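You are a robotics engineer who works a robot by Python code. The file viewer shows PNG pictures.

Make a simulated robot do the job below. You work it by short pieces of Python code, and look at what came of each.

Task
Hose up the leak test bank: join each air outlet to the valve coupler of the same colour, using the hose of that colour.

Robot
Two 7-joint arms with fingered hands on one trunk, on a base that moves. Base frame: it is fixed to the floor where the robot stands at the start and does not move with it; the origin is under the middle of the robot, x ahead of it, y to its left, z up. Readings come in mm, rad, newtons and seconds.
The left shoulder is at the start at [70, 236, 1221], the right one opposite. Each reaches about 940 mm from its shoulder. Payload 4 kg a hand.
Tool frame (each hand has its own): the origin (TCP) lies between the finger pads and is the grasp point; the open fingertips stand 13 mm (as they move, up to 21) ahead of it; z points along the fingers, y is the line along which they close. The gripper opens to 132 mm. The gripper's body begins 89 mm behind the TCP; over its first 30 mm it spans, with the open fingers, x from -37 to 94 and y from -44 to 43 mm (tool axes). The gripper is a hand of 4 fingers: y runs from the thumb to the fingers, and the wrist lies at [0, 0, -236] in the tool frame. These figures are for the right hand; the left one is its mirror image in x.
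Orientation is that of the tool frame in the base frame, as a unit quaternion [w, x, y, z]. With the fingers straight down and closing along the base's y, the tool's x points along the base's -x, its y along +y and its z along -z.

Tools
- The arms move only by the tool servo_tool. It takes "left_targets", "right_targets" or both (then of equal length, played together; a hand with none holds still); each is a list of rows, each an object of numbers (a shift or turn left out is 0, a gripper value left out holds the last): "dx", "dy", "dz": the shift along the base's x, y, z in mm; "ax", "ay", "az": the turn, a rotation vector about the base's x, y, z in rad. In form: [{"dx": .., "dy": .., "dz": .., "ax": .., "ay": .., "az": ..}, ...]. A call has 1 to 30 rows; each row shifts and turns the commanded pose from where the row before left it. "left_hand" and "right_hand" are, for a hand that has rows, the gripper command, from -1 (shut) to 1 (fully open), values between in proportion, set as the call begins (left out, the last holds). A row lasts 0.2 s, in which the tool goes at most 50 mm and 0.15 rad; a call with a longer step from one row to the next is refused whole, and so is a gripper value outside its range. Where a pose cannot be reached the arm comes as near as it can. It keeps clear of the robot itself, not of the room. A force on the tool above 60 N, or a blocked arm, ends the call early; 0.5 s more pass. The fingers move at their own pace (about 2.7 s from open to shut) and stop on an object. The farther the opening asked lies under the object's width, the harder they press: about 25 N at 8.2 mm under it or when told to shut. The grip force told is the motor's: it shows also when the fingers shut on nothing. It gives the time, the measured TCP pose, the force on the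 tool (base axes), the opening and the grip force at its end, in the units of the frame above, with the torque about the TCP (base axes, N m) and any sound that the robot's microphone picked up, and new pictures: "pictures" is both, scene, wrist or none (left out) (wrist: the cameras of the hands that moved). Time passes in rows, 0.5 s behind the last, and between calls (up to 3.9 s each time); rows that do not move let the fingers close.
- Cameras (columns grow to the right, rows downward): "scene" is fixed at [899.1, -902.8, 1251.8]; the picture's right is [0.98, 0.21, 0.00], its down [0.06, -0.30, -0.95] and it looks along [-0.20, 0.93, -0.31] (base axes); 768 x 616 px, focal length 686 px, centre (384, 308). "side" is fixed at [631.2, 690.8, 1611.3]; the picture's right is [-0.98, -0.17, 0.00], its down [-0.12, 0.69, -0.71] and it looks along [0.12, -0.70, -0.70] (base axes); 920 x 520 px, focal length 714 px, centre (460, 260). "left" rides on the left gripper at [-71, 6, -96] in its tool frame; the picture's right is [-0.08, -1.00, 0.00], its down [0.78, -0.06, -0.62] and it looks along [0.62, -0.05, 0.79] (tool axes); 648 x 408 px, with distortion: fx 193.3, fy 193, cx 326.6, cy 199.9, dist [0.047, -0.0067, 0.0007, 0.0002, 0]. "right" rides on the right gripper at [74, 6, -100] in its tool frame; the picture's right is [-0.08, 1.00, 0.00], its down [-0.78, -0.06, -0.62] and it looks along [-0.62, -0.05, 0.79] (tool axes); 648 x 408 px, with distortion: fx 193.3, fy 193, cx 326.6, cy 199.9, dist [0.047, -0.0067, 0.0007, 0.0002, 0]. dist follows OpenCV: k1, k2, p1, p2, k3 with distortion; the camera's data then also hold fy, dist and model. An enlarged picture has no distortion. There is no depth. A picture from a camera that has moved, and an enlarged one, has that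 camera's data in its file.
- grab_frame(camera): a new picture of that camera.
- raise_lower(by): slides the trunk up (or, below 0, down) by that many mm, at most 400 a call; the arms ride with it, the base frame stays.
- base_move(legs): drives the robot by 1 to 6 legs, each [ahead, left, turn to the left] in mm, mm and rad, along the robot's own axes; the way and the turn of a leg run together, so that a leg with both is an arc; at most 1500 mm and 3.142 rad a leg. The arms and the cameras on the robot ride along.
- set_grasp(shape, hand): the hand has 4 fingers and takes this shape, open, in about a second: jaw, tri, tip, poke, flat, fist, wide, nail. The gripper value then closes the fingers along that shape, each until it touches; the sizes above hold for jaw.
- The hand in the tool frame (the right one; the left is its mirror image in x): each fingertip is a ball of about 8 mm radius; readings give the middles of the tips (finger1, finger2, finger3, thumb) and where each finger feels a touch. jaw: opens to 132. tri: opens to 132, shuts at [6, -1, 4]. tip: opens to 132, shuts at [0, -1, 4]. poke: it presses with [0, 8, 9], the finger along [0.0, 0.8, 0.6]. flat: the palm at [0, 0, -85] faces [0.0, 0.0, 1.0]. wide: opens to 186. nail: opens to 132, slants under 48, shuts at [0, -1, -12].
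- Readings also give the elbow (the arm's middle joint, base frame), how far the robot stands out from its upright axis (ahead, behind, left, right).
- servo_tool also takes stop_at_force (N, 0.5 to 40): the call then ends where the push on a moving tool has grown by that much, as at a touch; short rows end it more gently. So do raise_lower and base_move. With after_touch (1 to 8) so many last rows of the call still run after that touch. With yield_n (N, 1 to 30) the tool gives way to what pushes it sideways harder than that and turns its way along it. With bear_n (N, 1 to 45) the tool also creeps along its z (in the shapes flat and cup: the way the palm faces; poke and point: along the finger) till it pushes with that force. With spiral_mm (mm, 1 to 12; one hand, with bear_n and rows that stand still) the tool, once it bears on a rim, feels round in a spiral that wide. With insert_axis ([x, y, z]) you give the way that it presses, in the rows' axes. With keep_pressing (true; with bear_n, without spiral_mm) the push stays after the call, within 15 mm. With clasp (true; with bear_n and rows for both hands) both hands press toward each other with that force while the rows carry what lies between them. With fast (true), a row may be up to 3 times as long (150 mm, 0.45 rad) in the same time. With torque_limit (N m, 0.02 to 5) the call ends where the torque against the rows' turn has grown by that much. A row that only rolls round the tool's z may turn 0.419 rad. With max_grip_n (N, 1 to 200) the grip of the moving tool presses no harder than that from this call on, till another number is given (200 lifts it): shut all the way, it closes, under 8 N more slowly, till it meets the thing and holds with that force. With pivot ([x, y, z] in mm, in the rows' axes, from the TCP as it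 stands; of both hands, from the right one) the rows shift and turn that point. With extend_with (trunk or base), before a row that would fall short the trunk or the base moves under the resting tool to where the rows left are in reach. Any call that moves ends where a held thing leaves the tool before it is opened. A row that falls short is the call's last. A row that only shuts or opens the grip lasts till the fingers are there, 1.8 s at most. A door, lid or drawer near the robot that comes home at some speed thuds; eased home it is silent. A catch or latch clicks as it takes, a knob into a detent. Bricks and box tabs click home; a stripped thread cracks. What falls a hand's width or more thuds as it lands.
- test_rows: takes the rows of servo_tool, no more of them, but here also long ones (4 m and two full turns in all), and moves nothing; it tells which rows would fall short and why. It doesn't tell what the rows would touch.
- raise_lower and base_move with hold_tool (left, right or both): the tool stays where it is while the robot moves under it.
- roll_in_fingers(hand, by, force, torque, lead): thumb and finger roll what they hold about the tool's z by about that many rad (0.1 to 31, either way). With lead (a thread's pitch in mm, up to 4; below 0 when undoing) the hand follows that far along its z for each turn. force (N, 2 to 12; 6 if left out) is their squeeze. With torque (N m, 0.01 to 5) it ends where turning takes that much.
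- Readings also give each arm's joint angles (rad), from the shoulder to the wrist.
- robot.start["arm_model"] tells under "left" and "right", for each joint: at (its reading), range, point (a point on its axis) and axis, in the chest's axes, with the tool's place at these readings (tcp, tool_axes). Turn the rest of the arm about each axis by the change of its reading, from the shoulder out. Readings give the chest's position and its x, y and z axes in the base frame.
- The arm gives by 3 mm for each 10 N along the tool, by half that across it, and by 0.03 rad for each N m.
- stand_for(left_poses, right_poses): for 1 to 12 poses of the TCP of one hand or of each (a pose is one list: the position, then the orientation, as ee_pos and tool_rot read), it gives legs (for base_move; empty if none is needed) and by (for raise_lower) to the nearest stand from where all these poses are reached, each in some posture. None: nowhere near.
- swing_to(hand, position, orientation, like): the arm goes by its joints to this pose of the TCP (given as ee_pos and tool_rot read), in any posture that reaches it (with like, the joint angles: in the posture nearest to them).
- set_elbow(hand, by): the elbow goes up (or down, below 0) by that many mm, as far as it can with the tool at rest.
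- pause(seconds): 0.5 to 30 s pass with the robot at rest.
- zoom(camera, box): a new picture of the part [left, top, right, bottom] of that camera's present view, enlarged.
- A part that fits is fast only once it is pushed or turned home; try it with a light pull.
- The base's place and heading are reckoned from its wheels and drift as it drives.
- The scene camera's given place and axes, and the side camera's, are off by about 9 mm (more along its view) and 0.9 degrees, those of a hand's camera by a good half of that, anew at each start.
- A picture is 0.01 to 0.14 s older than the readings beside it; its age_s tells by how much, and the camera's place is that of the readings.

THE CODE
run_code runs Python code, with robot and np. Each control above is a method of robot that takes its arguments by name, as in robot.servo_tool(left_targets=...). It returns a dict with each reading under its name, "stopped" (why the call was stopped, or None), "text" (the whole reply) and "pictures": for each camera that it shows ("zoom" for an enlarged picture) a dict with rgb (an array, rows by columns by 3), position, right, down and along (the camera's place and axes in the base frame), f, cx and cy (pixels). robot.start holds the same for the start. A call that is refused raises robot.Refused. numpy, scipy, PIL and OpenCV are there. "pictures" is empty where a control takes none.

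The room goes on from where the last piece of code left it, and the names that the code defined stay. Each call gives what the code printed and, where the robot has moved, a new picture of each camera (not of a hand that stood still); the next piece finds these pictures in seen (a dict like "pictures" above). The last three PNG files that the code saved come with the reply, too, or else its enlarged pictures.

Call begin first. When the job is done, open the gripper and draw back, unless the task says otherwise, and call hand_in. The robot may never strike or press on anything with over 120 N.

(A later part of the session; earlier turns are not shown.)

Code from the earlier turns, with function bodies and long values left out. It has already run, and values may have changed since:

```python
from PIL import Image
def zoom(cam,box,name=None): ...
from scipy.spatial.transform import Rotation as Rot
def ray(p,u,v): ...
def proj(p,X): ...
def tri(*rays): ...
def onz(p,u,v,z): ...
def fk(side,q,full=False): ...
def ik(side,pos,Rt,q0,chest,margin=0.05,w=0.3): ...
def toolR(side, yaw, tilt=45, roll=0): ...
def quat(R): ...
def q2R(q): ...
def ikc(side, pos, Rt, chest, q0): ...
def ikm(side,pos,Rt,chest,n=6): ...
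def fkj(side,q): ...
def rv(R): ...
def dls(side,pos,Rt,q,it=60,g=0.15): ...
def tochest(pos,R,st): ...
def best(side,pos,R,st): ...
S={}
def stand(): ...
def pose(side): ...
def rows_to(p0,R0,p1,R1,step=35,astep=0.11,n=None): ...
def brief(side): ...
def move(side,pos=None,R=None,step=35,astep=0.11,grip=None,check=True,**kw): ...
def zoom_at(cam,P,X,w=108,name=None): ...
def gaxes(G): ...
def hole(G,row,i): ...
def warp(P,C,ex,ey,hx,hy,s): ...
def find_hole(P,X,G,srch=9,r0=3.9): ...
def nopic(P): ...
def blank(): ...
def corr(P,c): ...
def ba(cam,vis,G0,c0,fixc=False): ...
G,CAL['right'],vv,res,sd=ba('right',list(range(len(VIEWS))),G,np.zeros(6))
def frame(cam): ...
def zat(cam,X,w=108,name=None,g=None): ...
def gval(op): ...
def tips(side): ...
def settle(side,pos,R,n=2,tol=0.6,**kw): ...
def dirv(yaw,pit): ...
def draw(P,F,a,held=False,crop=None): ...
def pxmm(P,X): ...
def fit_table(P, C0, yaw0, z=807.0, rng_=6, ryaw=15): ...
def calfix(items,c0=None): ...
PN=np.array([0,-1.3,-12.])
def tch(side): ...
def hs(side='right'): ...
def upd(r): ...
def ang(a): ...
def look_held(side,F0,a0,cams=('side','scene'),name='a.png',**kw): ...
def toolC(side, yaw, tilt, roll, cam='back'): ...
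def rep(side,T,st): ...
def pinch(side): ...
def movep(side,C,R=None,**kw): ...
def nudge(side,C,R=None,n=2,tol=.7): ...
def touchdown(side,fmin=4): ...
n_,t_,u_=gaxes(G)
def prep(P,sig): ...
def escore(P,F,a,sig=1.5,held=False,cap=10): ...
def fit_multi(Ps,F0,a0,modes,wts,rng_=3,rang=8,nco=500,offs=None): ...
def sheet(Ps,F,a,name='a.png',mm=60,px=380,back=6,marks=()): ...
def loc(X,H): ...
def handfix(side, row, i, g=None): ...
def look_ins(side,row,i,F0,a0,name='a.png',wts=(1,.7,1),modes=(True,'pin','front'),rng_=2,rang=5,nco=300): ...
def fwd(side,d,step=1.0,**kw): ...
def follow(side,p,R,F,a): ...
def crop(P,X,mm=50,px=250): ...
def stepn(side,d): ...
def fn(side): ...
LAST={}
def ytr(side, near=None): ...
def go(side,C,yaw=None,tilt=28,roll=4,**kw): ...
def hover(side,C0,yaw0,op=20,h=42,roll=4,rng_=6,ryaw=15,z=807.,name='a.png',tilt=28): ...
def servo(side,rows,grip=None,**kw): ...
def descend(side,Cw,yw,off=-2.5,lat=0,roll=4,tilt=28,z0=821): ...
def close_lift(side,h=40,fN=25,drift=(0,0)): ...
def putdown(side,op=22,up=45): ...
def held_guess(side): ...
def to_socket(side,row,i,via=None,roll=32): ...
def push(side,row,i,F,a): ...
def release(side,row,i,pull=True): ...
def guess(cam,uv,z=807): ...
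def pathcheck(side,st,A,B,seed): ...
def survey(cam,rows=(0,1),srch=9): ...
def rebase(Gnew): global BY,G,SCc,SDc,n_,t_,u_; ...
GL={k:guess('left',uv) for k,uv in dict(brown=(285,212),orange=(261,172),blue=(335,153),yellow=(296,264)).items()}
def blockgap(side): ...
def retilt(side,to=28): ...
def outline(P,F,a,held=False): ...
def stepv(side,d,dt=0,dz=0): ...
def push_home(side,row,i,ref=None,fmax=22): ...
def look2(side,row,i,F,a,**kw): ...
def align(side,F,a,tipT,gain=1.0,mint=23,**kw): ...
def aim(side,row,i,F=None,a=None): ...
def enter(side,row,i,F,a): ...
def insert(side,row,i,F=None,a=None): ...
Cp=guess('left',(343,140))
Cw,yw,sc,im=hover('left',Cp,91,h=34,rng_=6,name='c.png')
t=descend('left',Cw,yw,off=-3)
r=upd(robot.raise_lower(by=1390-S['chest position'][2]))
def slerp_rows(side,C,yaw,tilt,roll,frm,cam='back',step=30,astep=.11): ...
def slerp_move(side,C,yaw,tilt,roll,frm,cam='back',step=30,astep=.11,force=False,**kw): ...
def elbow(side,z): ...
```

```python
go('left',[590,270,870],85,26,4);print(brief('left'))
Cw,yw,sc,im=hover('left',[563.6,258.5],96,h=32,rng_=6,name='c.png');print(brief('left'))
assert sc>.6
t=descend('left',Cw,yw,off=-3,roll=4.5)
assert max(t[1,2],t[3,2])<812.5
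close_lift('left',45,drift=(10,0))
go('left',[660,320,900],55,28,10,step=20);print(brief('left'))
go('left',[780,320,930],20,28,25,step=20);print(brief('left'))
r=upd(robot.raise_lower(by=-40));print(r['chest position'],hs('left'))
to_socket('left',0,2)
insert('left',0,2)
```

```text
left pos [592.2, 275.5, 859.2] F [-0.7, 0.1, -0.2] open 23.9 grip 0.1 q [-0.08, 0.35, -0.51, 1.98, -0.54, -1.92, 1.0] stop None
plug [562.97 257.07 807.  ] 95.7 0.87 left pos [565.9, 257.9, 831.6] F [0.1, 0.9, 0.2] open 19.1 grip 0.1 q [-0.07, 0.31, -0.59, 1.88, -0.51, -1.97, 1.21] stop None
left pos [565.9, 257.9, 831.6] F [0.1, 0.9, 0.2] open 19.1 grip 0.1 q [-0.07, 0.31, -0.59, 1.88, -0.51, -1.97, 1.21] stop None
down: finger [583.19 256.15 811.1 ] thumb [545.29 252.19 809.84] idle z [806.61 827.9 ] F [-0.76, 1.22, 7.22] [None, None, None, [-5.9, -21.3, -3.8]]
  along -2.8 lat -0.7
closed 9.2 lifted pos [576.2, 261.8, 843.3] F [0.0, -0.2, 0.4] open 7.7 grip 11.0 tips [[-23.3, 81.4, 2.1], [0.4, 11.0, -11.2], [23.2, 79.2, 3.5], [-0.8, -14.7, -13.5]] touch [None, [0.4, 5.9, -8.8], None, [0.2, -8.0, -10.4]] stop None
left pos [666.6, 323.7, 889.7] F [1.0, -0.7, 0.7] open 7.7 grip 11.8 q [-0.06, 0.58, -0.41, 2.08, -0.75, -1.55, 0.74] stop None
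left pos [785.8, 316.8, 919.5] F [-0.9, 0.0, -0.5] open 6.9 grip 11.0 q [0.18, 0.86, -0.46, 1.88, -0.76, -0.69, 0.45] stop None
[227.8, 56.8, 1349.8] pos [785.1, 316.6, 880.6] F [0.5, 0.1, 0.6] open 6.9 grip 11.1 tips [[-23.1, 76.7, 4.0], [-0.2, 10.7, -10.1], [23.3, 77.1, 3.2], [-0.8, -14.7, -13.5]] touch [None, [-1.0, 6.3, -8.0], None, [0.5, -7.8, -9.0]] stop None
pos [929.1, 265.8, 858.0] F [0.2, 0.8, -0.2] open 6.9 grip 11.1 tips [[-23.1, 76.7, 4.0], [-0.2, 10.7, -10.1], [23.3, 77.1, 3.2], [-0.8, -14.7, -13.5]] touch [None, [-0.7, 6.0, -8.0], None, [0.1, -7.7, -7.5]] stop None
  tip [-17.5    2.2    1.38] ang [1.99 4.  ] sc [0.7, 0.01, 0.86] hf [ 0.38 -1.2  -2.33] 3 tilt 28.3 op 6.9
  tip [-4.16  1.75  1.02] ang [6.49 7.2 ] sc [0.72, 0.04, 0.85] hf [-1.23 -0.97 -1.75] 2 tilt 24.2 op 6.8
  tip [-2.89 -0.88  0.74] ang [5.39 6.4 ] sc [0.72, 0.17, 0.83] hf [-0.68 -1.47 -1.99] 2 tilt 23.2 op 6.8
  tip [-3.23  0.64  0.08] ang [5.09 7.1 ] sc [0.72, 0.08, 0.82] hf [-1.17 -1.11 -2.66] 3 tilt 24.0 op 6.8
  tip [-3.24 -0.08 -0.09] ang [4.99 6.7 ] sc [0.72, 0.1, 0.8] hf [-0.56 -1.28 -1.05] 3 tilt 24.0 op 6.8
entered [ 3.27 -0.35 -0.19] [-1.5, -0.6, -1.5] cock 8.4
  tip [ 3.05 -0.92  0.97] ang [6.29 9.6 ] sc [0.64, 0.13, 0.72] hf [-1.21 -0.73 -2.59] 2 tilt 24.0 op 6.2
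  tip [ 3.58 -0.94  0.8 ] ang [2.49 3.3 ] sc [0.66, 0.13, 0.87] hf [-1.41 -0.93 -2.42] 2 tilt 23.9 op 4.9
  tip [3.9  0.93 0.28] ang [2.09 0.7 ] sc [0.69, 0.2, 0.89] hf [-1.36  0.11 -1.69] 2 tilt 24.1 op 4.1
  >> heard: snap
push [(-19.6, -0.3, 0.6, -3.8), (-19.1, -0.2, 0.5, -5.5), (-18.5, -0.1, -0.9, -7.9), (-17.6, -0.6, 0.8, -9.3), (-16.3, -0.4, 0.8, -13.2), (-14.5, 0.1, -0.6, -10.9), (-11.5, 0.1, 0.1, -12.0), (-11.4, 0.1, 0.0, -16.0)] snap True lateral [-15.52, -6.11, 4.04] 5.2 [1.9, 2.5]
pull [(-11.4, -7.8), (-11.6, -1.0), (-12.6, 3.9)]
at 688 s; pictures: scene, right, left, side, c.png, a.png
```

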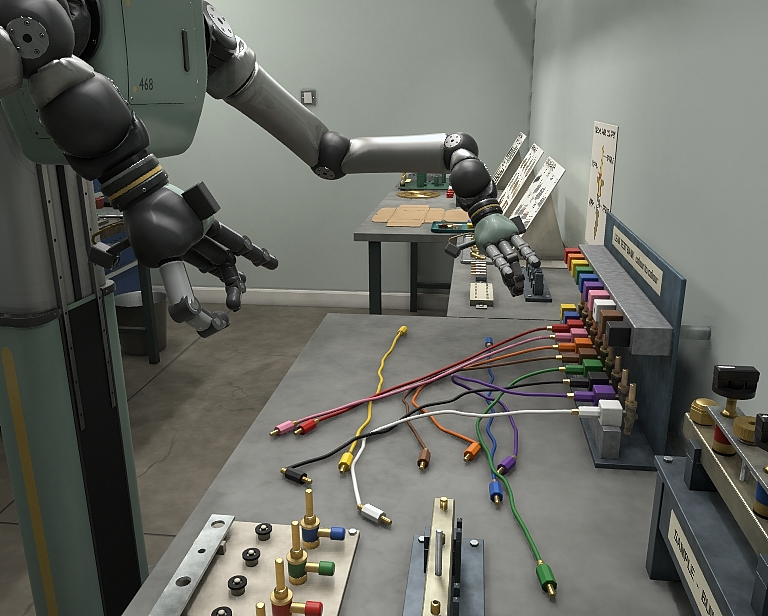

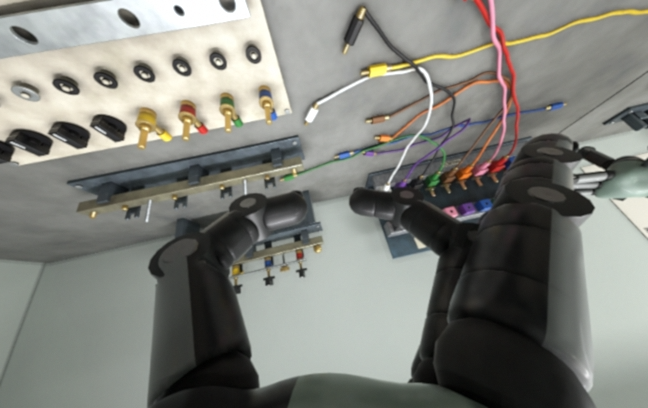

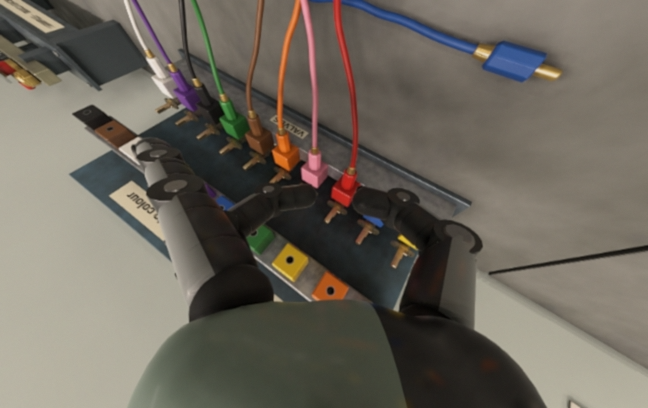

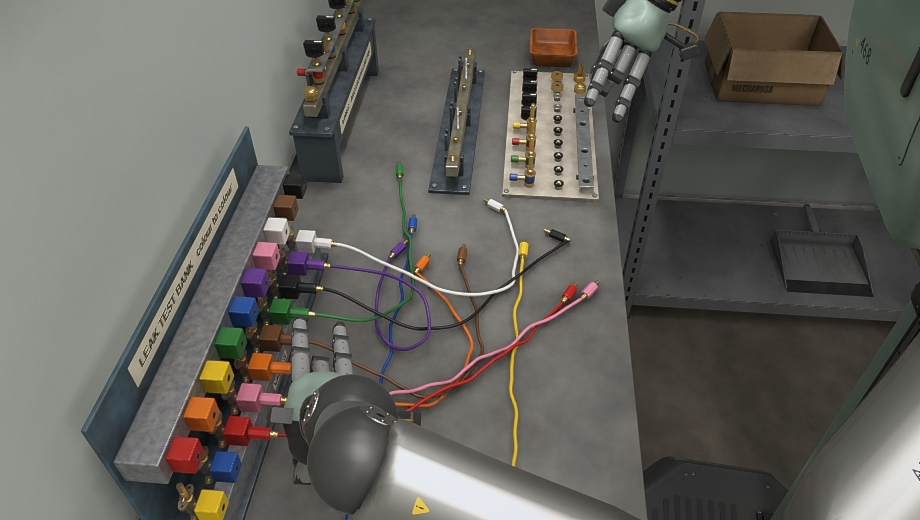

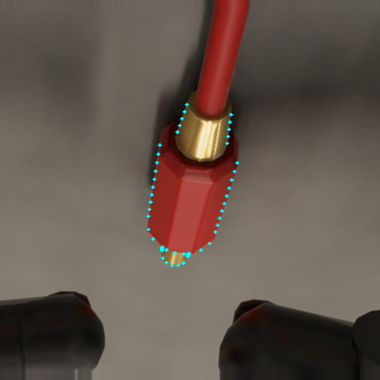

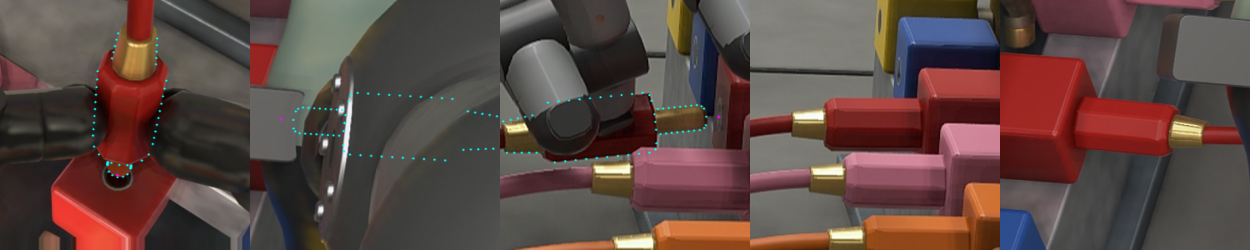

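```python
go('left',[820,340,950],25,28,15);print(brief('left'),S['left_elbow'])
elbow('left',1060)
go('left',[828,335,890],90,28,4);print(brief('left'))
Cw,yw,sc,im=hover('left',GL['blue'],95,h=38,rng_=6,name='c.png')
assert sc>.6
t=descend('left',Cw,yw,off=-3)
assert max(t[1,2],t[3,2])<812.5
close_lift('left',60,drift=(-8,15))
go('left',[825,370,920],55,28,12,step=15);print(brief('left'))
go('left',[835,350,930],20,28,25,step=20);print(brief('left'))
to_socket('left',0,1)
insert('left',0,1)
```

```text
left pos [829.1, 338.7, 941.2] F [-0.1, 0.5, 0.2] open 23.5 grip 0.1 q [0.51, 0.78, -0.53, 1.82, -1.23, -0.88, 0.8] stop None [443.4, 527.8, 1139.4]
elbow [427.1, 431.0, 1057.1] [ 0.33  0.41 -0.02  1.78 -1.46 -1.16  0.5 ]
left pos [829.0, 341.4, 881.8] F [-0.5, 0.9, -0.9] open 23.5 grip 0.0 q [0.52, 0.17, -0.26, 1.3, -0.81, -1.89, 0.95] stop None
plug [829.92 327.62 807.  ] 95.0 0.81 left pos [830.8, 326.8, 836.7] F [-0.1, 0.1, 0.9] open 19.0 grip 0.0 q [0.56, 0.18, -0.39, 1.15, -0.72, -1.77, 1.05] stop None
down: finger [850.13 325.23 811.71] thumb [813.26 321.87 810.85] idle z [807.79 827.81] F [-0.01, -0.84, 6.7] [None, None, None, [-5.9, -21.0, -3.9]]
  along -4.0 lat -0.8
closed 9.9 lifted pos [823.9, 345.8, 857.8] F [0.8, 0.0, -0.2] open 8.9 grip 11.3 tips [[-22.8, 77.8, 2.7], [0.0, 10.8, -10.7], [22.8, 79.9, 3.0], [-0.8, -15.5, -12.7]] touch [None, [-0.4, 5.9, -10.3], None, [0.0, -7.6, -11.8]] stop None
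left pos [830.8, 372.3, 908.8] F [1.1, 0.3, -1.1] open 8.1 grip 11.4 q [0.31, 0.35, -0.11, 1.69, -1.09, -1.52, 0.62] stop None
left pos [842.3, 346.8, 920.7] F [0.1, -1.1, -0.7] open 7.7 grip 11.6 q [0.25, 0.62, -0.12, 1.72, -1.08, -0.76, 0.3] stop None
pos [922.6, 315.8, 855.2] F [0.3, 0.2, -0.3] open 7.7 grip 10.9 tips [[-23.5, 77.4, 4.2], [0.0, 10.8, -10.7], [23.0, 78.6, 3.7], [-0.8, -15.5, -12.7]] touch [None, [0.2, 6.3, -10.1], None, [-0.5, -8.5, -9.1]] stop None
  tip [-19.23   5.     1.48] ang [4.69 6.4 ] sc [0.71, 0.12, 0.81] hf [-0.42 -0.42 -1.29] 3 tilt 27.7 op 7.7
  tip [-4.11  0.27 -0.19] ang [2.39 3.4 ] sc [0.71, 0.07, 0.83] hf [-1.25 -1.56 -2.06] 2 tilt 23.9 op 7.7
  tip [-3.43  0.04 -0.02] ang [2.49 3.2 ] sc [0.71, 0.06, 0.82] hf [-0.61 -0.57 -0.97] 2 tilt 23.8 op 7.7
entered [1.81 0.63 1.21] [-1.4, 0.1, -0.6] cock 4.0
  tip [ 4.1   2.14 -0.16] ang [5.69 1.7 ] sc [0.73, 0.08, 0.83] hf [-0.62 -1.9  -2.91] 2 tilt 23.9 op 7.1
  >> heard: snap
push [(-22.4, -0.0, -0.5, -4.8), (-21.0, -1.0, -2.3, -8.1), (-19.6, -1.3, -1.0, -8.7), (-16.7, 0.7, 0.2, -9.3), (-16.3, 0.6, 0.1, -11.4), (-15.0, 0.1, 0.3, -13.8), (-11.0, -0.6, 1.0, -11.8), (-10.9, -0.5, 1.1, -12.6), (-10.8, -0.5, 1.0, -16.7)] snap True lateral [-16.74, -0.73, 2.48] 7.0 [1.9, 2.0]
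pull [(-10.9, -10.4), (-11.5, -1.8), (-13.7, 2.3), (-13.8, 3.5)]
at 733 s; pictures: scene, left, side, c.png, a.png
```

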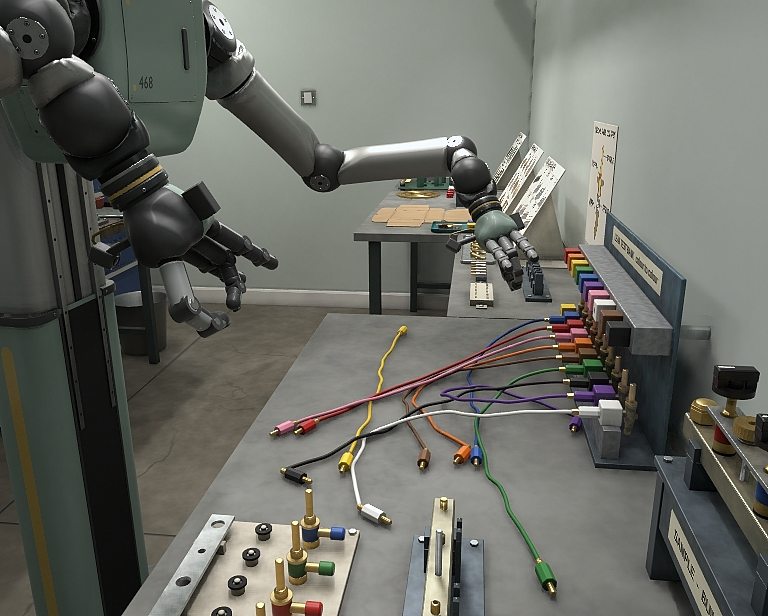

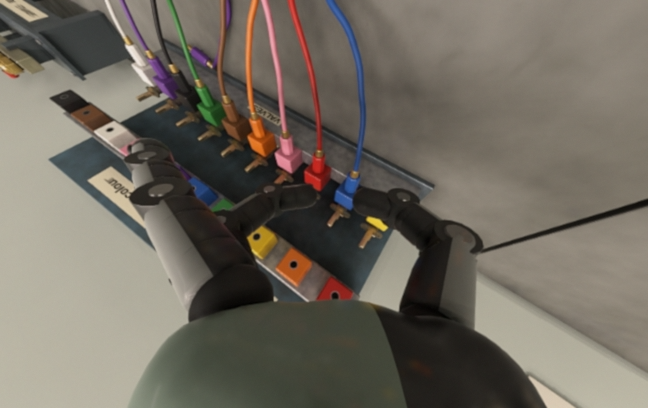

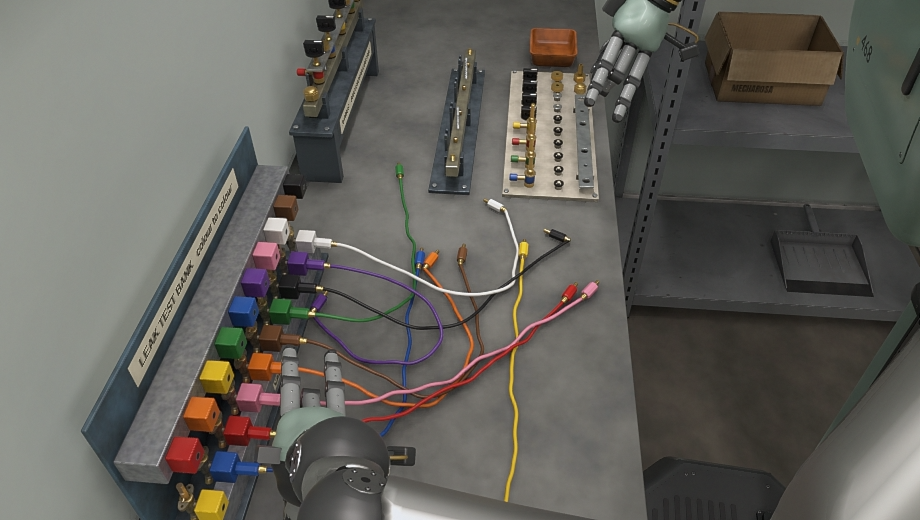

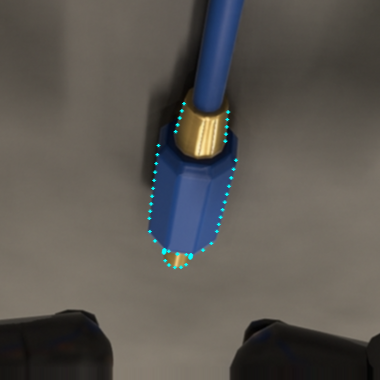

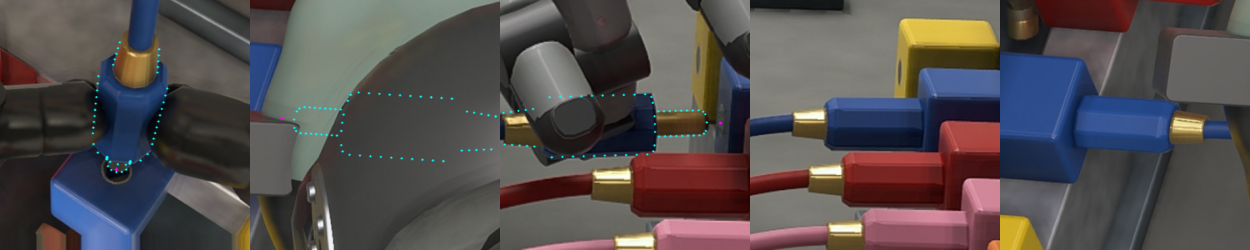

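```python
Cy=guess('scene',(402,330));print(Cy)
go('left',[800,370,950],25,28,15);elbow('left',1060)
go('left',[680,360,890],85,28,4);print(brief('left'))
Cw,yw,sc,im=hover('left',[656,356],100,h=38,rng_=8,ryaw=22.5,name='c.png')
assert sc>.6
t=descend('left',Cw,yw,off=-3)
assert max(t[1,2],t[3,2])<812.5
close_lift('left',50,drift=(5,5))
go('left',[720,400,910],55,28,12,step=20);print(brief('left'))
go('left',[800,400,920],20,28,25,step=20);print(brief('left'))
to_socket('left',0,0)
insert('left',0,0)
go('left',[760,480,980],5,28,15)
```

```text
[654.91 362.5  807.  ]
elbow [407.2, 454.8, 1066.5] [ 0.26  0.49  0.01  1.83 -1.45 -1.08  0.52]
left pos [681.9, 366.9, 880.7] F [-0.1, 0.7, -0.8] open 23.1 grip 0.0 q [1.51, 0.54, -2.15, 1.83, -1.45, -0.42, 2.88] stop None
left hand would fall short: row 3 (row 3: joint 5, 7 at its end (1 is at the shoulder); short by 15.0 mm and 0.087 rad; another posture of the arm reaches the last pose; with extend_with the robot looks for a place from which the rows are in reach)
left fingertips at the last pose, as now bent (base left pos [681.9, 366.9, 880.7] F [-0.1, 0.7, -0.8] open 23.1 grip 0.0 q [1.51, 0.54, -2.15, 1.83, -1.45, -0.42, 2.88] stop None
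Traceback (most recent call last):
  File "code77", line 5, in <module>
    Cw,yw,sc,im=hover('left',[656,356],100,h=38,rng_=8,ryaw=22.5,name='c.png')
                ~~~~~^^^^^^^^^^^^^^^^^^^^^^^^^^^^^^^^^^^^^^^^^^^^^^^^^^^^^^^^^
  File "code45", line 33, in hover
    go(side,[C0[0]-3*a[0],C0[1]-3*a[1],811+h],yaw0,tilt,roll,step=20,grip=gval(op),stop_at_force=None)
    ~~^^^^^^^^^^^^^^^^^^^^^^^^^^^^^^^^^^^^^^^^^^^^^^^^^^^^^^^^^^^^^^^^^^^^^^^^^^^^^^^^^^^^^^^^^^^^^^^^
  File "code45", line 30, in go
    slerp_move(side,C,yaw,tilt,roll,fr,**kw);YAW[side]=yaw
    ~~~~~~~~~~^^^^^^^^^^^^^^^^^^^^^^^^^^^^^^
  File "code74", line 15, in slerp_move
    if 'every row' not in t['text'] and not force: print(t['text'][:300],brief(side));raise RuntimeError('would fall short')
                                                                                      ^^^^^^^^^^^^^^^^^^^^^^^^^^^^^^^^^^^^^^
RuntimeError: would fall short
at 739 s; pictures: scene, left, side
```

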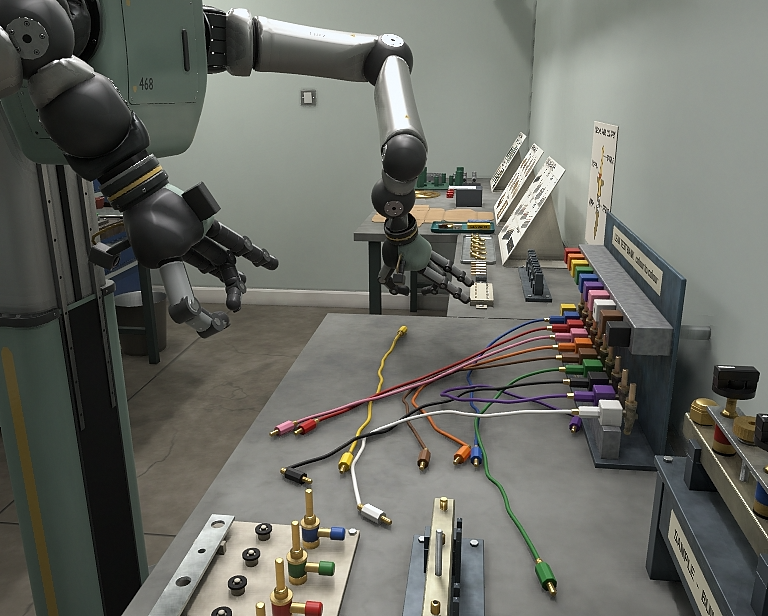

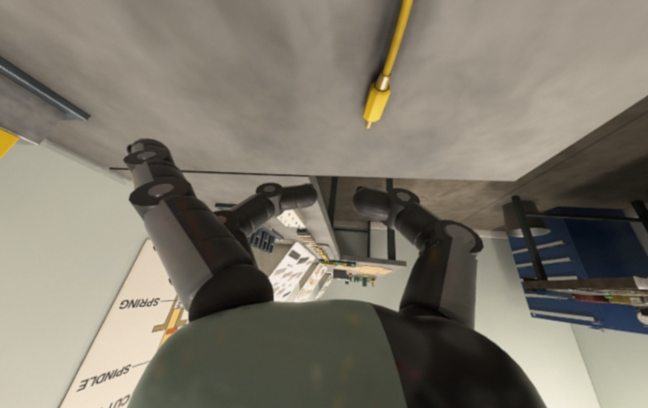

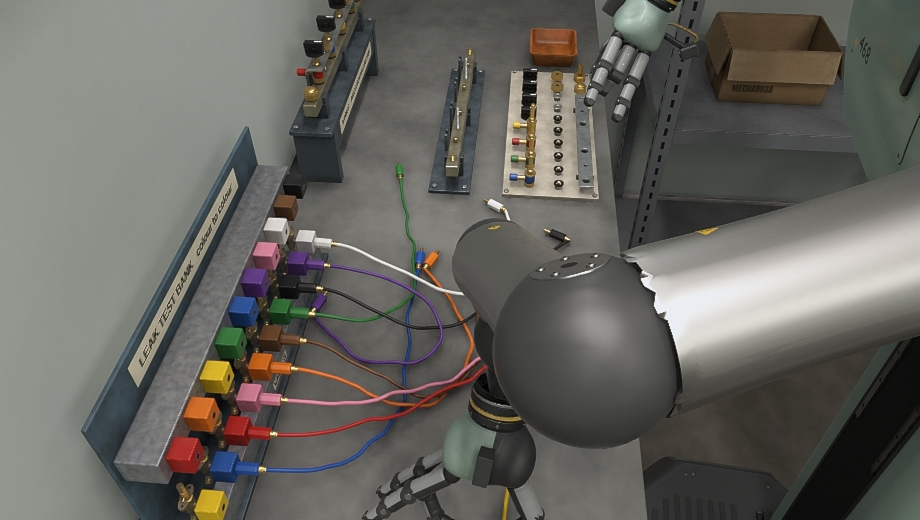

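```python
C0=guess('left',(377,103));V=zat('left',C0,130);Cw,yw,sc=fit_table(V,C0,92,rng_=6,ryaw=15);print(Cw,yw,sc)
go('left',[760,300,920],5,28,20,force=True);elbow('left',1030)
go('left',[700,320,890],45,28,4);print(brief('left'));elbow('left',1030)
go('left',[665,345,870],80,28,4);print(brief('left'))
Cw,yw,sc,im=hover('left',Cw,yw,h=36,rng_=4,ryaw=7.5,name='c.png')
assert sc>.6
t=descend('left',Cw,yw,off=-3)
assert max(t[1,2],t[3,2])<812.5
close_lift('left',50,drift=(5,5))
go('left',[720,400,910],55,28,12,step=20);print(brief('left'))
go('left',[800,400,920],20,28,25,step=20);print(brief('left'))
to_socket('left',0,0)
insert('left',0,0)
go('left',[760,480,980],5,28,15)
```

```text
[657.09 358.5  807.  ] 85.00532907921489 0.8163510618877379
elbow [355.2, 453.0, 1045.3] [ 0.09  0.48  0.03  1.91 -1.32 -0.84  0.15]
left pos [704.7, 323.1, 880.2] F [-0.4, -0.3, 0.0] open 22.9 grip 0.0 q [-0.01, 0.26, -0.1, 2.01, -1.1, -1.68, 0.47] stop None
elbow [315.6, 413.7, 1025.0] [-0.04  0.38 -0.23  2.04 -0.66 -1.64  0.21]
left pos [667.5, 350.0, 859.0] F [0.5, -0.1, 0.2] open 22.9 grip 0.1 q [-0.01, 0.39, -0.33, 1.96, -0.44, -1.87, 0.62] stop None
plug [658.86 357.02 807.  ] 84.9 0.87 left pos [659.3, 361.7, 837.1] F [0.4, 0.2, 0.1] open 19.6 grip 0.0 q [-0.01, 0.42, -0.36, 1.9, -0.41, -1.84, 0.7] stop None
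down: finger [677.3  353.28 810.55] thumb [641.32 355.76 810.18] idle z [808.09 828.69] F [-0.61, 1.31, 4.16] [None, None, None, [-6.4, -21.1, -4.3]]
  along -2.7 lat 0.0
closed 9.6 lifted pos [665.7, 365.9, 848.2] F [0.4, -0.3, -0.2] open 8.2 grip 11.2 tips [[-23.4, 76.5, 3.6], [0.0, 10.6, -11.2], [22.5, 81.0, 3.6], [-0.2, -15.0, -13.3]] touch [None, [0.4, 5.6, -10.3], None, [-0.2, -9.1, -10.5]] stop None
left pos [725.8, 402.0, 898.4] F [-0.1, -0.3, -0.2] open 8.2 grip 10.8 q [-0.1, 0.35, 0.03, 2.05, -0.6, -1.51, 0.14] stop None
left pos [807.8, 395.3, 913.1] F [-0.6, -0.1, 0.1] open 7.3 grip 11.0 q [0.2, 0.17, 0.52, 1.7, -1.45, -1.05, -0.1] stop None
pos [919.5, 361.0, 856.2] F [-1.0, 0.7, 0.0] open 6.8 grip 11.2 tips [[-23.4, 76.5, 3.6], [-0.3, 11.0, -10.2], [23.2, 76.7, 4.3], [0.0, -13.9, -13.4]] touch [None, [0.9, 5.6, -5.1], None, [0.0, -7.0, -6.7]] stop None
  tip [-17.51   4.04   3.26] ang [10.89 13.1 ] sc [0.68, 0.29, 0.84] hf [-0.33 -1.39 -1.32] 1 tilt 28.4 op 6.8
  tip [-4.17  0.48 -0.51] ang [ 7.49 10.3 ] sc [0.68, 0.02, 0.79] hf [ 0.14 -0.39 -1.49] 1 tilt 25.0 op 6.8
  tip [-3.4  -0.66  0.36] ang [7.39 9.7 ] sc [0.67, 0.01, 0.77] hf [ 0.39 -0.04 -1.55] 1 tilt 24.8 op 6.8
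  tip [-2.16  1.01  0.58] ang [ 7.59 11.6 ] sc [0.7, 0.01, 0.77] hf [-0.18 -0.84 -1.41] 1 tilt 25.1 op 6.7
  tip [-3.23  0.38 -0.86] ang [6.79 9.8 ] sc [0.68, 0.01, 0.76] hf [-0.29 -1.31 -2.18] 1 tilt 25.1 op 6.7
entered [ 3.16 -1.18 -0.16] [-2.2, 1.5, -0.8] cock 11.9
  tip [2.41 0.41 1.01] ang [ 9.49 15.5 ] sc [0.67, 0.04, 0.71] hf [-0.19 -1.06 -2.08] 1 tilt 25.1 op 6.8
Traceback (most recent call last):
  File "code78", line 14, in <module>
    insert('left',0,0)
    ~~~~~~^^^^^^^^^^^^
  File "code69", line 53, in insert
    ref=enter(side,row,i,F,a)
  File "code69", line 41, in enter
    if loc(F+13*a,H)[0]<3: raise RuntimeError('not in')
                           ^^^^^^^^^^^^^^^^^^^^^^^^^^^^
RuntimeError: not in
at 777 s; pictures: scene, left, side, c.png, a.png
```

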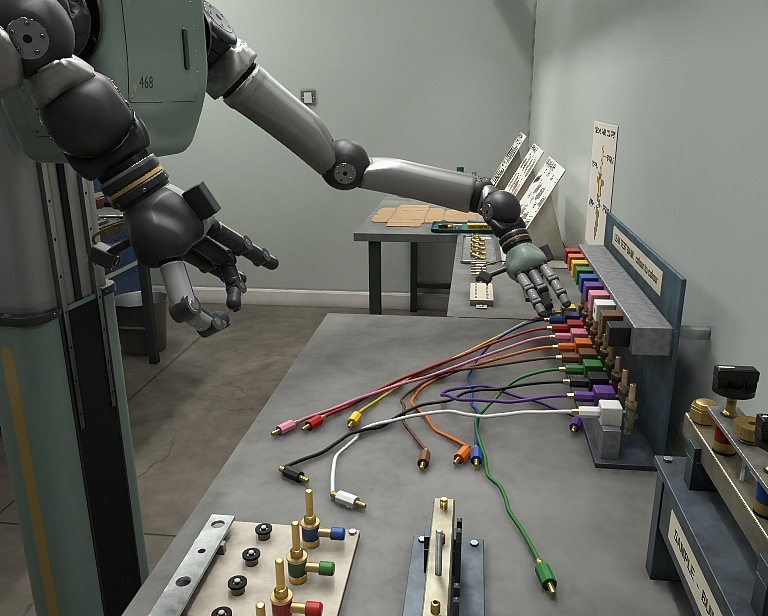

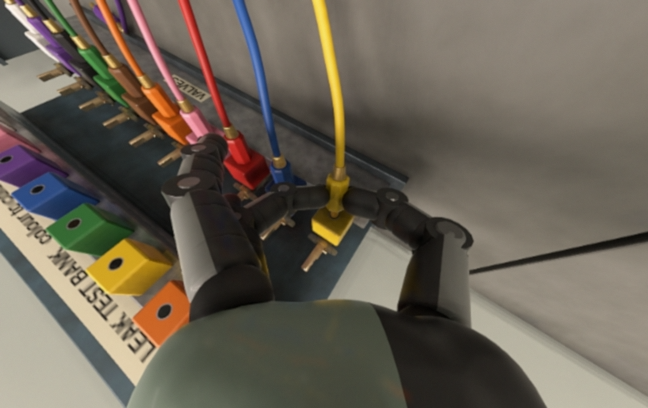

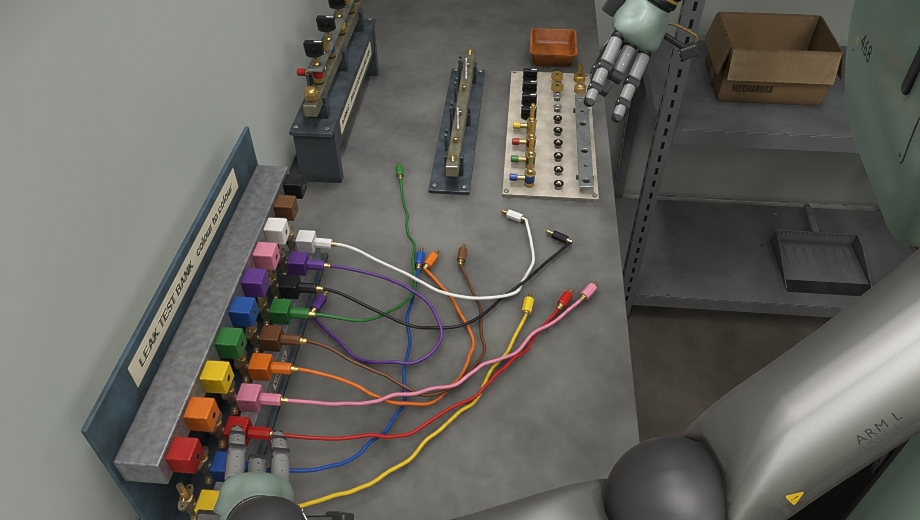

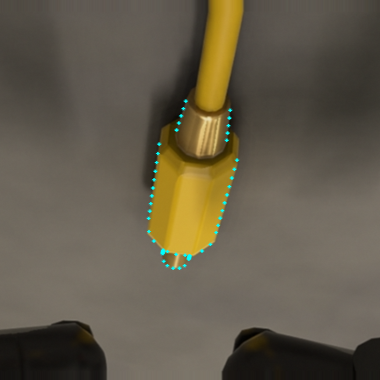

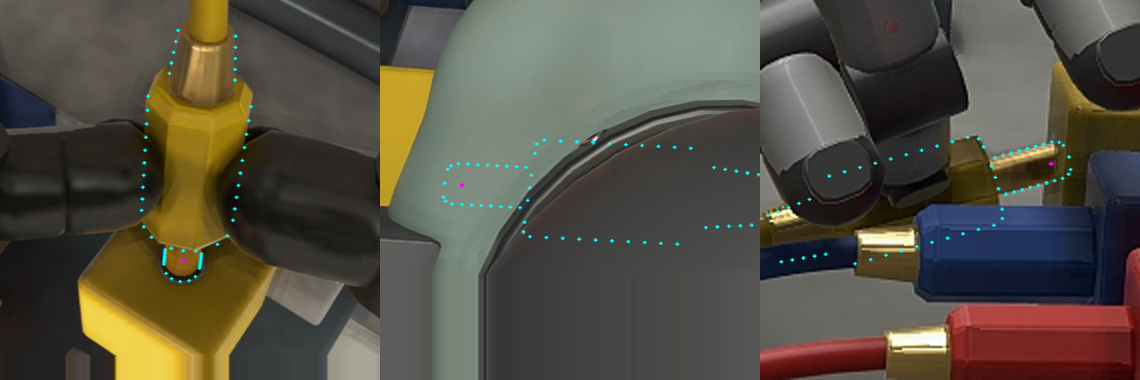

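```python
F,a=LAST['Fa'];H=hole(G,0,0);p,R=pose('left')
fwd('left',-9,step=1.5);F,a=follow('left',p,R,F,a)
p,R=pose('left');dR=Rot.from_rotvec(-n_*np.radians(14)).as_matrix();print(ytr('left'))
Rn=dR@R
servo('left',rows_to(p,R,(F+13*a)+dR@(p-(F+13*a)),Rn,5,.03)+[{}],stop_at_force=4);F,a=follow('left',p,R,F,a);print(ytr('left'),hs('left'))
F,a,im,sc=look2('left',0,0,F,a,nco=400,rng_=2,rang=7)
for k in range(3):
    F,a=align('left',F,a,H-4*n_,stop_at_force=4,gain=.9,mint=12)
    F,a,im,sc=look2('left',0,0,F,a,nco=300,rng_=1.5,rang=6);e=loc(F+13*a,H)
    if np.hypot(e[1],e[2])<.8: break
LAST['im']=im;Image.fromarray(im).save('a.png');zoom('scene',[500,230,628,350],'b.png')
```

```text
[ 2.37 25.05 31.92]
[ 1.62 26.3  45.69] pos [929.9, 356.0, 854.9] F [-0.3, 0.5, 0.2] open 6.7 grip 11.0 tips [[-23.4, 76.5, 3.6], [0.0, 10.3, -10.4], [22.7, 75.9, 4.2], [-0.5, -15.5, -13.1]] touch [None, [0.5, 5.3, -4.7], None, [0.2, -8.2, -7.4]] stop None
  tip [-6.76 -0.14  1.11] ang [11.09 11.6 ] sc [0.64, 0.09, 0.79] hf [ 0.01 -0.85 -2.72] 1 tilt 26.3 op 6.7
  tip [-3.71  0.7  -0.25] ang [4.19 4.7 ] sc [0.71, 0.02, 0.82] hf [-0.67 -1.29 -2.31] 1 tilt 13.9 op 6.8
at 783 s; pictures: scene, left, side, a.png, b.png
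```

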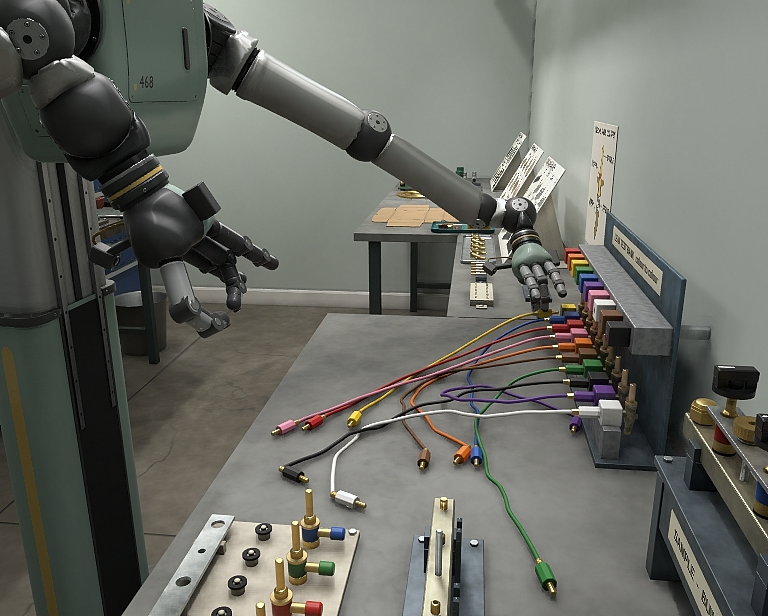

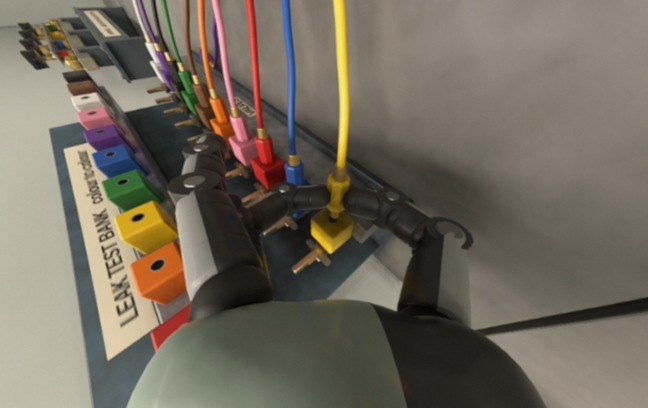

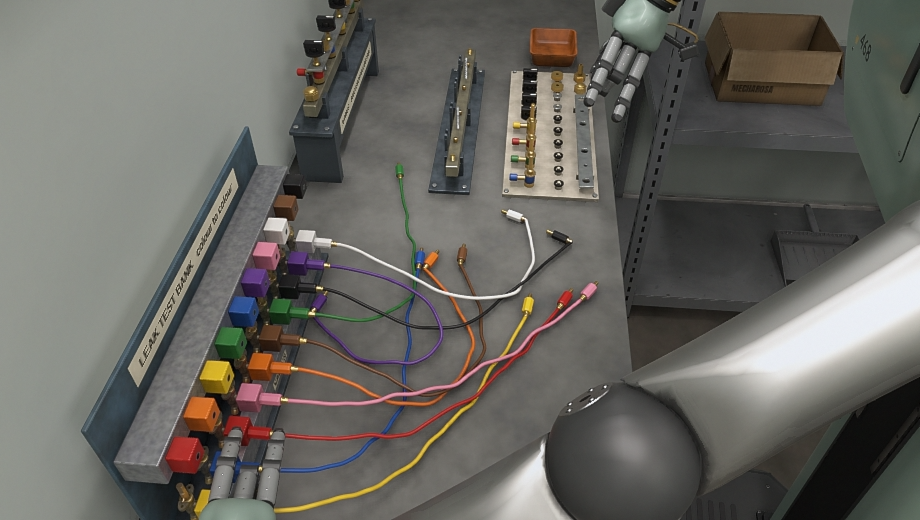

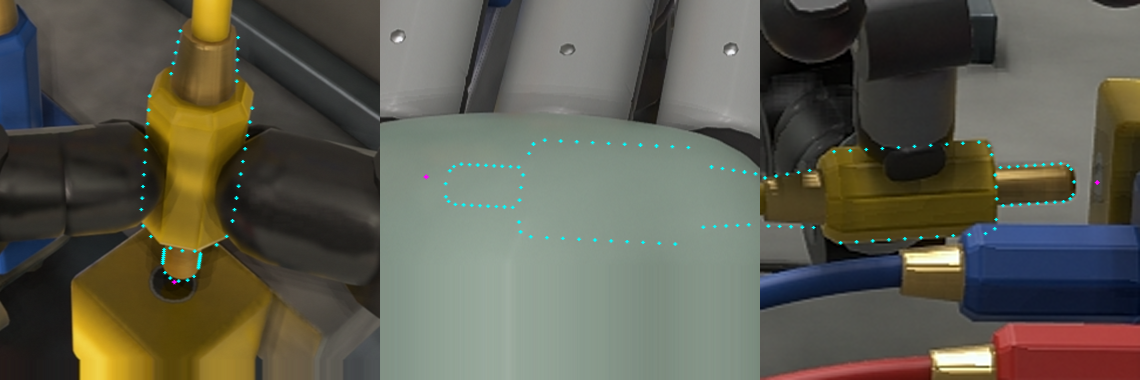

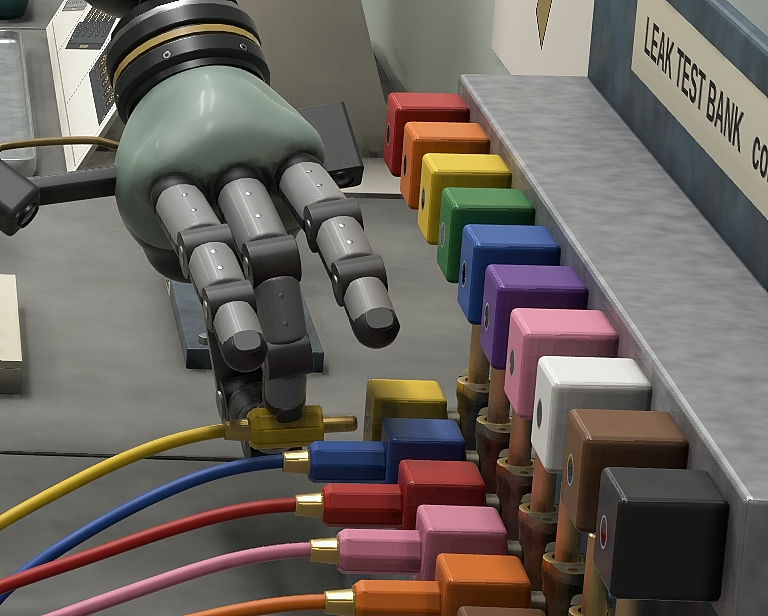

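```python
print(brief('left'))
t=robot.test_rows(left_targets=[dict(dx=float(n_[0]*10),dy=float(n_[1]*10))]*3);print(t['text'][:150])
if S['left_joint angles'][3]<.7:
    p,R=pose('left');r=upd(robot.raise_lower(by=-70,hold_tool='left'));print(r['stopped'],brief('left'),r['right_ee_pos']);F,a=follow('left',p,R,F,a)
    F,a,im,sc=look2('left',0,0,F,a,nco=300,rng_=1.5,rang=6)
    for k in range(3):
        e=loc(F+13*a,H)
        if np.hypot(e[1],e[2])<.8: break
        F,a=align('left',F,a,H-3.5*n_,stop_at_force=4,gain=.3,mint=12);F,a,im,sc=look2('left',0,0,F,a,nco=300,rng_=1.5,rang=6)
ref=enter('left',0,0,F,a)
assert push_home('left',0,0,ref)
release('left',0,0)
go('left',[760,480,980],5,28,15)
```

```text
left pos [931.2, 360.1, 858.2] F [-0.2, 0.0, 0.8] open 6.8 grip 11.5 q [0.95, 0.32, 0.97, 0.12, -0.56, -1.26, -1.66] stop None
left hand would fall short: row 2, 3 (row 2: the arm is stretched; short by 8.0 mm and 0.0 rad; the last pose is in reach with the trunk moved by -50.
None left pos [930.9, 359.8, 859.2] F [0.5, 0.3, 0.3] open 6.9 grip 11.4 q [1.01, 0.39, 0.74, 0.14, -1.15, -1.17, -1.01] stop None [603.3, -287.0, 964.8]
  tip [-3.75  0.82  0.52] ang [4.29 4.7 ] sc [0.71, 0.02, 0.86] hf [-1.34 -2.28 -1.8 ] 1 tilt 14.0 op 6.9
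  tip [-4.15  0.76 -0.88] ang [4.39 4.7 ] sc [0.74, 0.02, 0.81] hf [-1.18 -1.62 -0.84] 1 tilt 13.9 op 6.9
  tip [-2.91 -1.51  0.14] ang [3.69 4.1 ] sc [0.7, 0.02, 0.81] hf [-0.98 -1.49 -1.2 ] 1 tilt 14.1 op 6.9
  tip [-3.75  0.23  0.82] ang [4.49 4.4 ] sc [0.7, 0.02, 0.87] hf [-0.66 -1.16 -1.77] 1 tilt 13.2 op 6.9
entered [ 2.65  1.05 -0.12] [-1.7, -0.9, 1.3] cock 6.3
  tip [3.17 0.19 1.25] ang [ 8.09 10.3 ] sc [0.65, 0.02, 0.7] hf [-0.92 -1.53 -2.21] 1 tilt 13.5 op 5.7
  tip [2.91 0.43 1.03] ang [1.19 4.5 ] sc [0.64, 0.03, 0.87] hf [-1.26 -0.58 -2.16] 2 tilt 13.1 op 3.6
  >> heard: snap
push [(-21.8, -1.1, 0.3, -4.0), (-19.6, -0.3, 1.2, -4.0), (-19.1, 0.6, 0.6, -8.5), (-18.4, 1.0, 0.4, -12.1), (-15.8, -0.1, 0.3, -13.5), (-14.6, -0.6, -0.2, -14.7), (-13.3, 0.6, -0.3, -14.9), (-10.1, -0.0, 0.3, -13.2), (-9.7, 0.0, 0.3, -17.3)] snap True lateral [-17.13, -2.41, 6.28] 4.0 [-23.7, -23.0]
pull [(-9.7, -6.5), (-9.9, 3.5)]
left hand would fall short: row 1, 2, 3, 4, 5 (row 1: joint 6 at its end (1 is at the shoulder); short by 15.0 mm and 0.052 rad; another posture of the arm reaches the last pose; with extend_with the robot looks for a place from which the rows are in reach)
left fingertips at the last pose, as now b left pos [882.5, 375.4, 918.4] F [-0.1, -0.5, 0.1] open 22.8 grip 0.0 q [0.93, -0.14, 1.22, 1.22, -0.37, -2.02, -1.83] stop None
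Traceback (most recent call last):
  File "code80", line 14, in <module>
    go('left',[760,480,980],5,28,15)
    ~~^^^^^^^^^^^^^^^^^^^^^^^^^^^^^^
  File "code45", line 30, in go
    slerp_move(side,C,yaw,tilt,roll,fr,**kw);YAW[side]=yaw
    ~~~~~~~~~~^^^^^^^^^^^^^^^^^^^^^^^^^^^^^^
  File "code74", line 15, in slerp_move
    if 'every row' not in t['text'] and not force: print(t['text'][:300],brief(side));raise RuntimeError('would fall short')
                                                                                      ^^^^^^^^^^^^^^^^^^^^^^^^^^^^^^^^^^^^^^
RuntimeError: would fall short
at 806 s; pictures: scene, right, left, side, a.png
```

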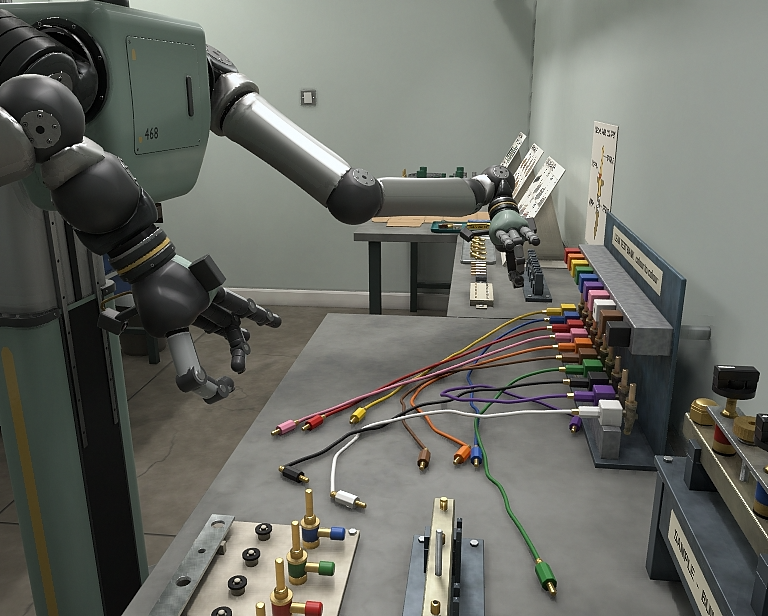

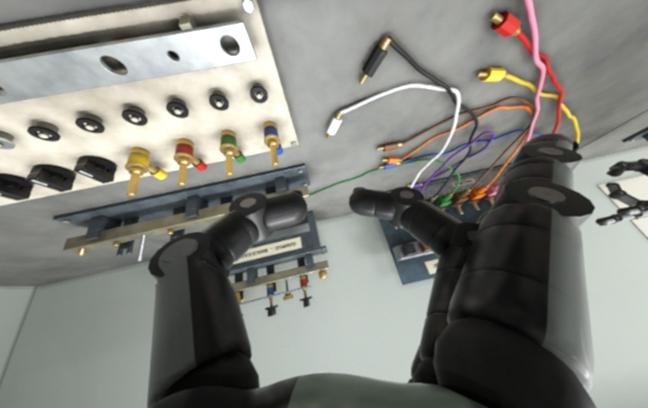

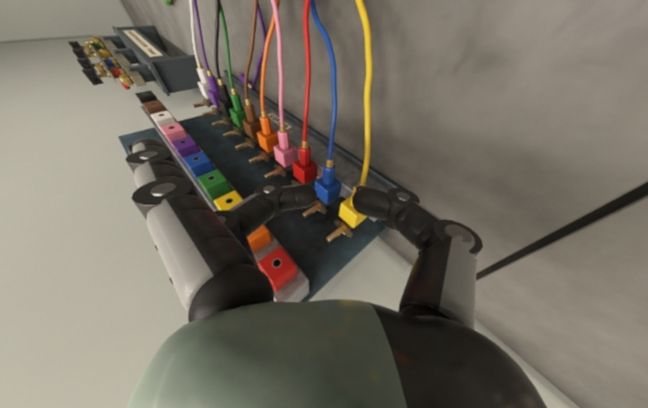

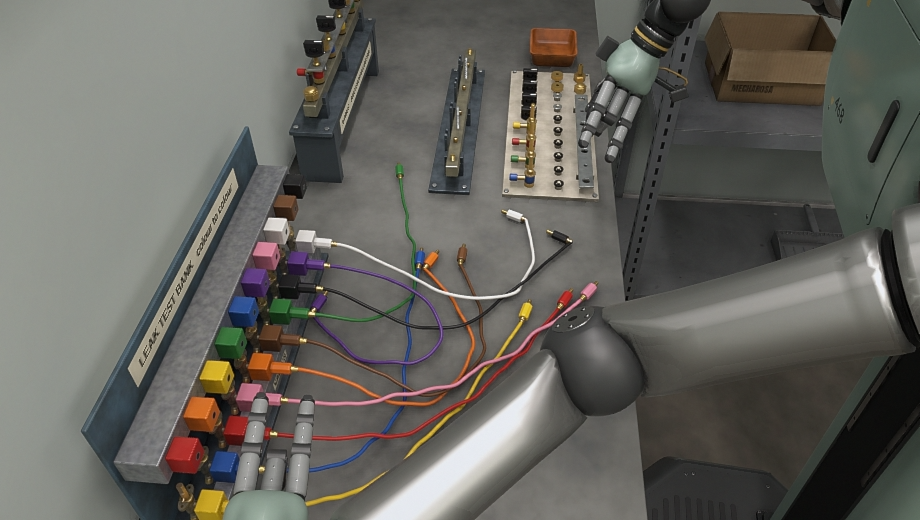

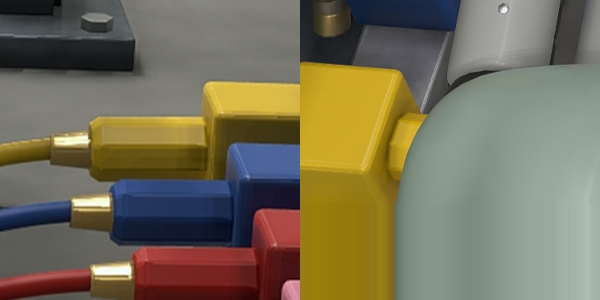

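```python
elbow('left',S['left_elbow'][2]+200)
go('left',[780,470,980],5,28,15);print(brief('left'),S['left_elbow'])
go('left',[680,560,1000],5,28,10);print(brief('left'),S['left_elbow'])
zoom('side',[290,150,610,420],'a.png');zoom('scene',[260,300,620,600],'b.png')
```

```text
elbow [583.6, 270.2, 1086.5] [ 0.93 -0.14  1.22  1.22 -0.37 -2.02 -1.83]
left hand would fall short: row 2 (row 2: joint 6 at its end (1 is at the shoulder); short by 25.0 mm and 0.087 rad; another posture of the arm reaches the last pose; with extend_with the robot looks for a place from which the rows are in reach)
left fingertips at the last pose, as now bent (base fr left pos [882.4, 375.5, 918.7] F [-0.3, 0.0, -0.2] open 22.8 grip 0.0 q [0.93, -0.14, 1.22, 1.22, -0.37, -2.02, -1.83] stop None
Traceback (most recent call last):
  File "code81", line 3, in <module>
    go('left',[780,470,980],5,28,15);print(brief('left'),S['left_elbow'])
    ~~^^^^^^^^^^^^^^^^^^^^^^^^^^^^^^
  File "code45", line 30, in go
    slerp_move(side,C,yaw,tilt,roll,fr,**kw);YAW[side]=yaw
    ~~~~~~~~~~^^^^^^^^^^^^^^^^^^^^^^^^^^^^^^
  File "code74", line 15, in slerp_move
    if 'every row' not in t['text'] and not force: print(t['text'][:300],brief(side));raise RuntimeError('would fall short')
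                                                                                      ^^^^^^^^^^^^^^^^^^^^^^^^^^^^^^^^^^^^^^
RuntimeError: would fall short
at 806 s; pictures: scene, side
```

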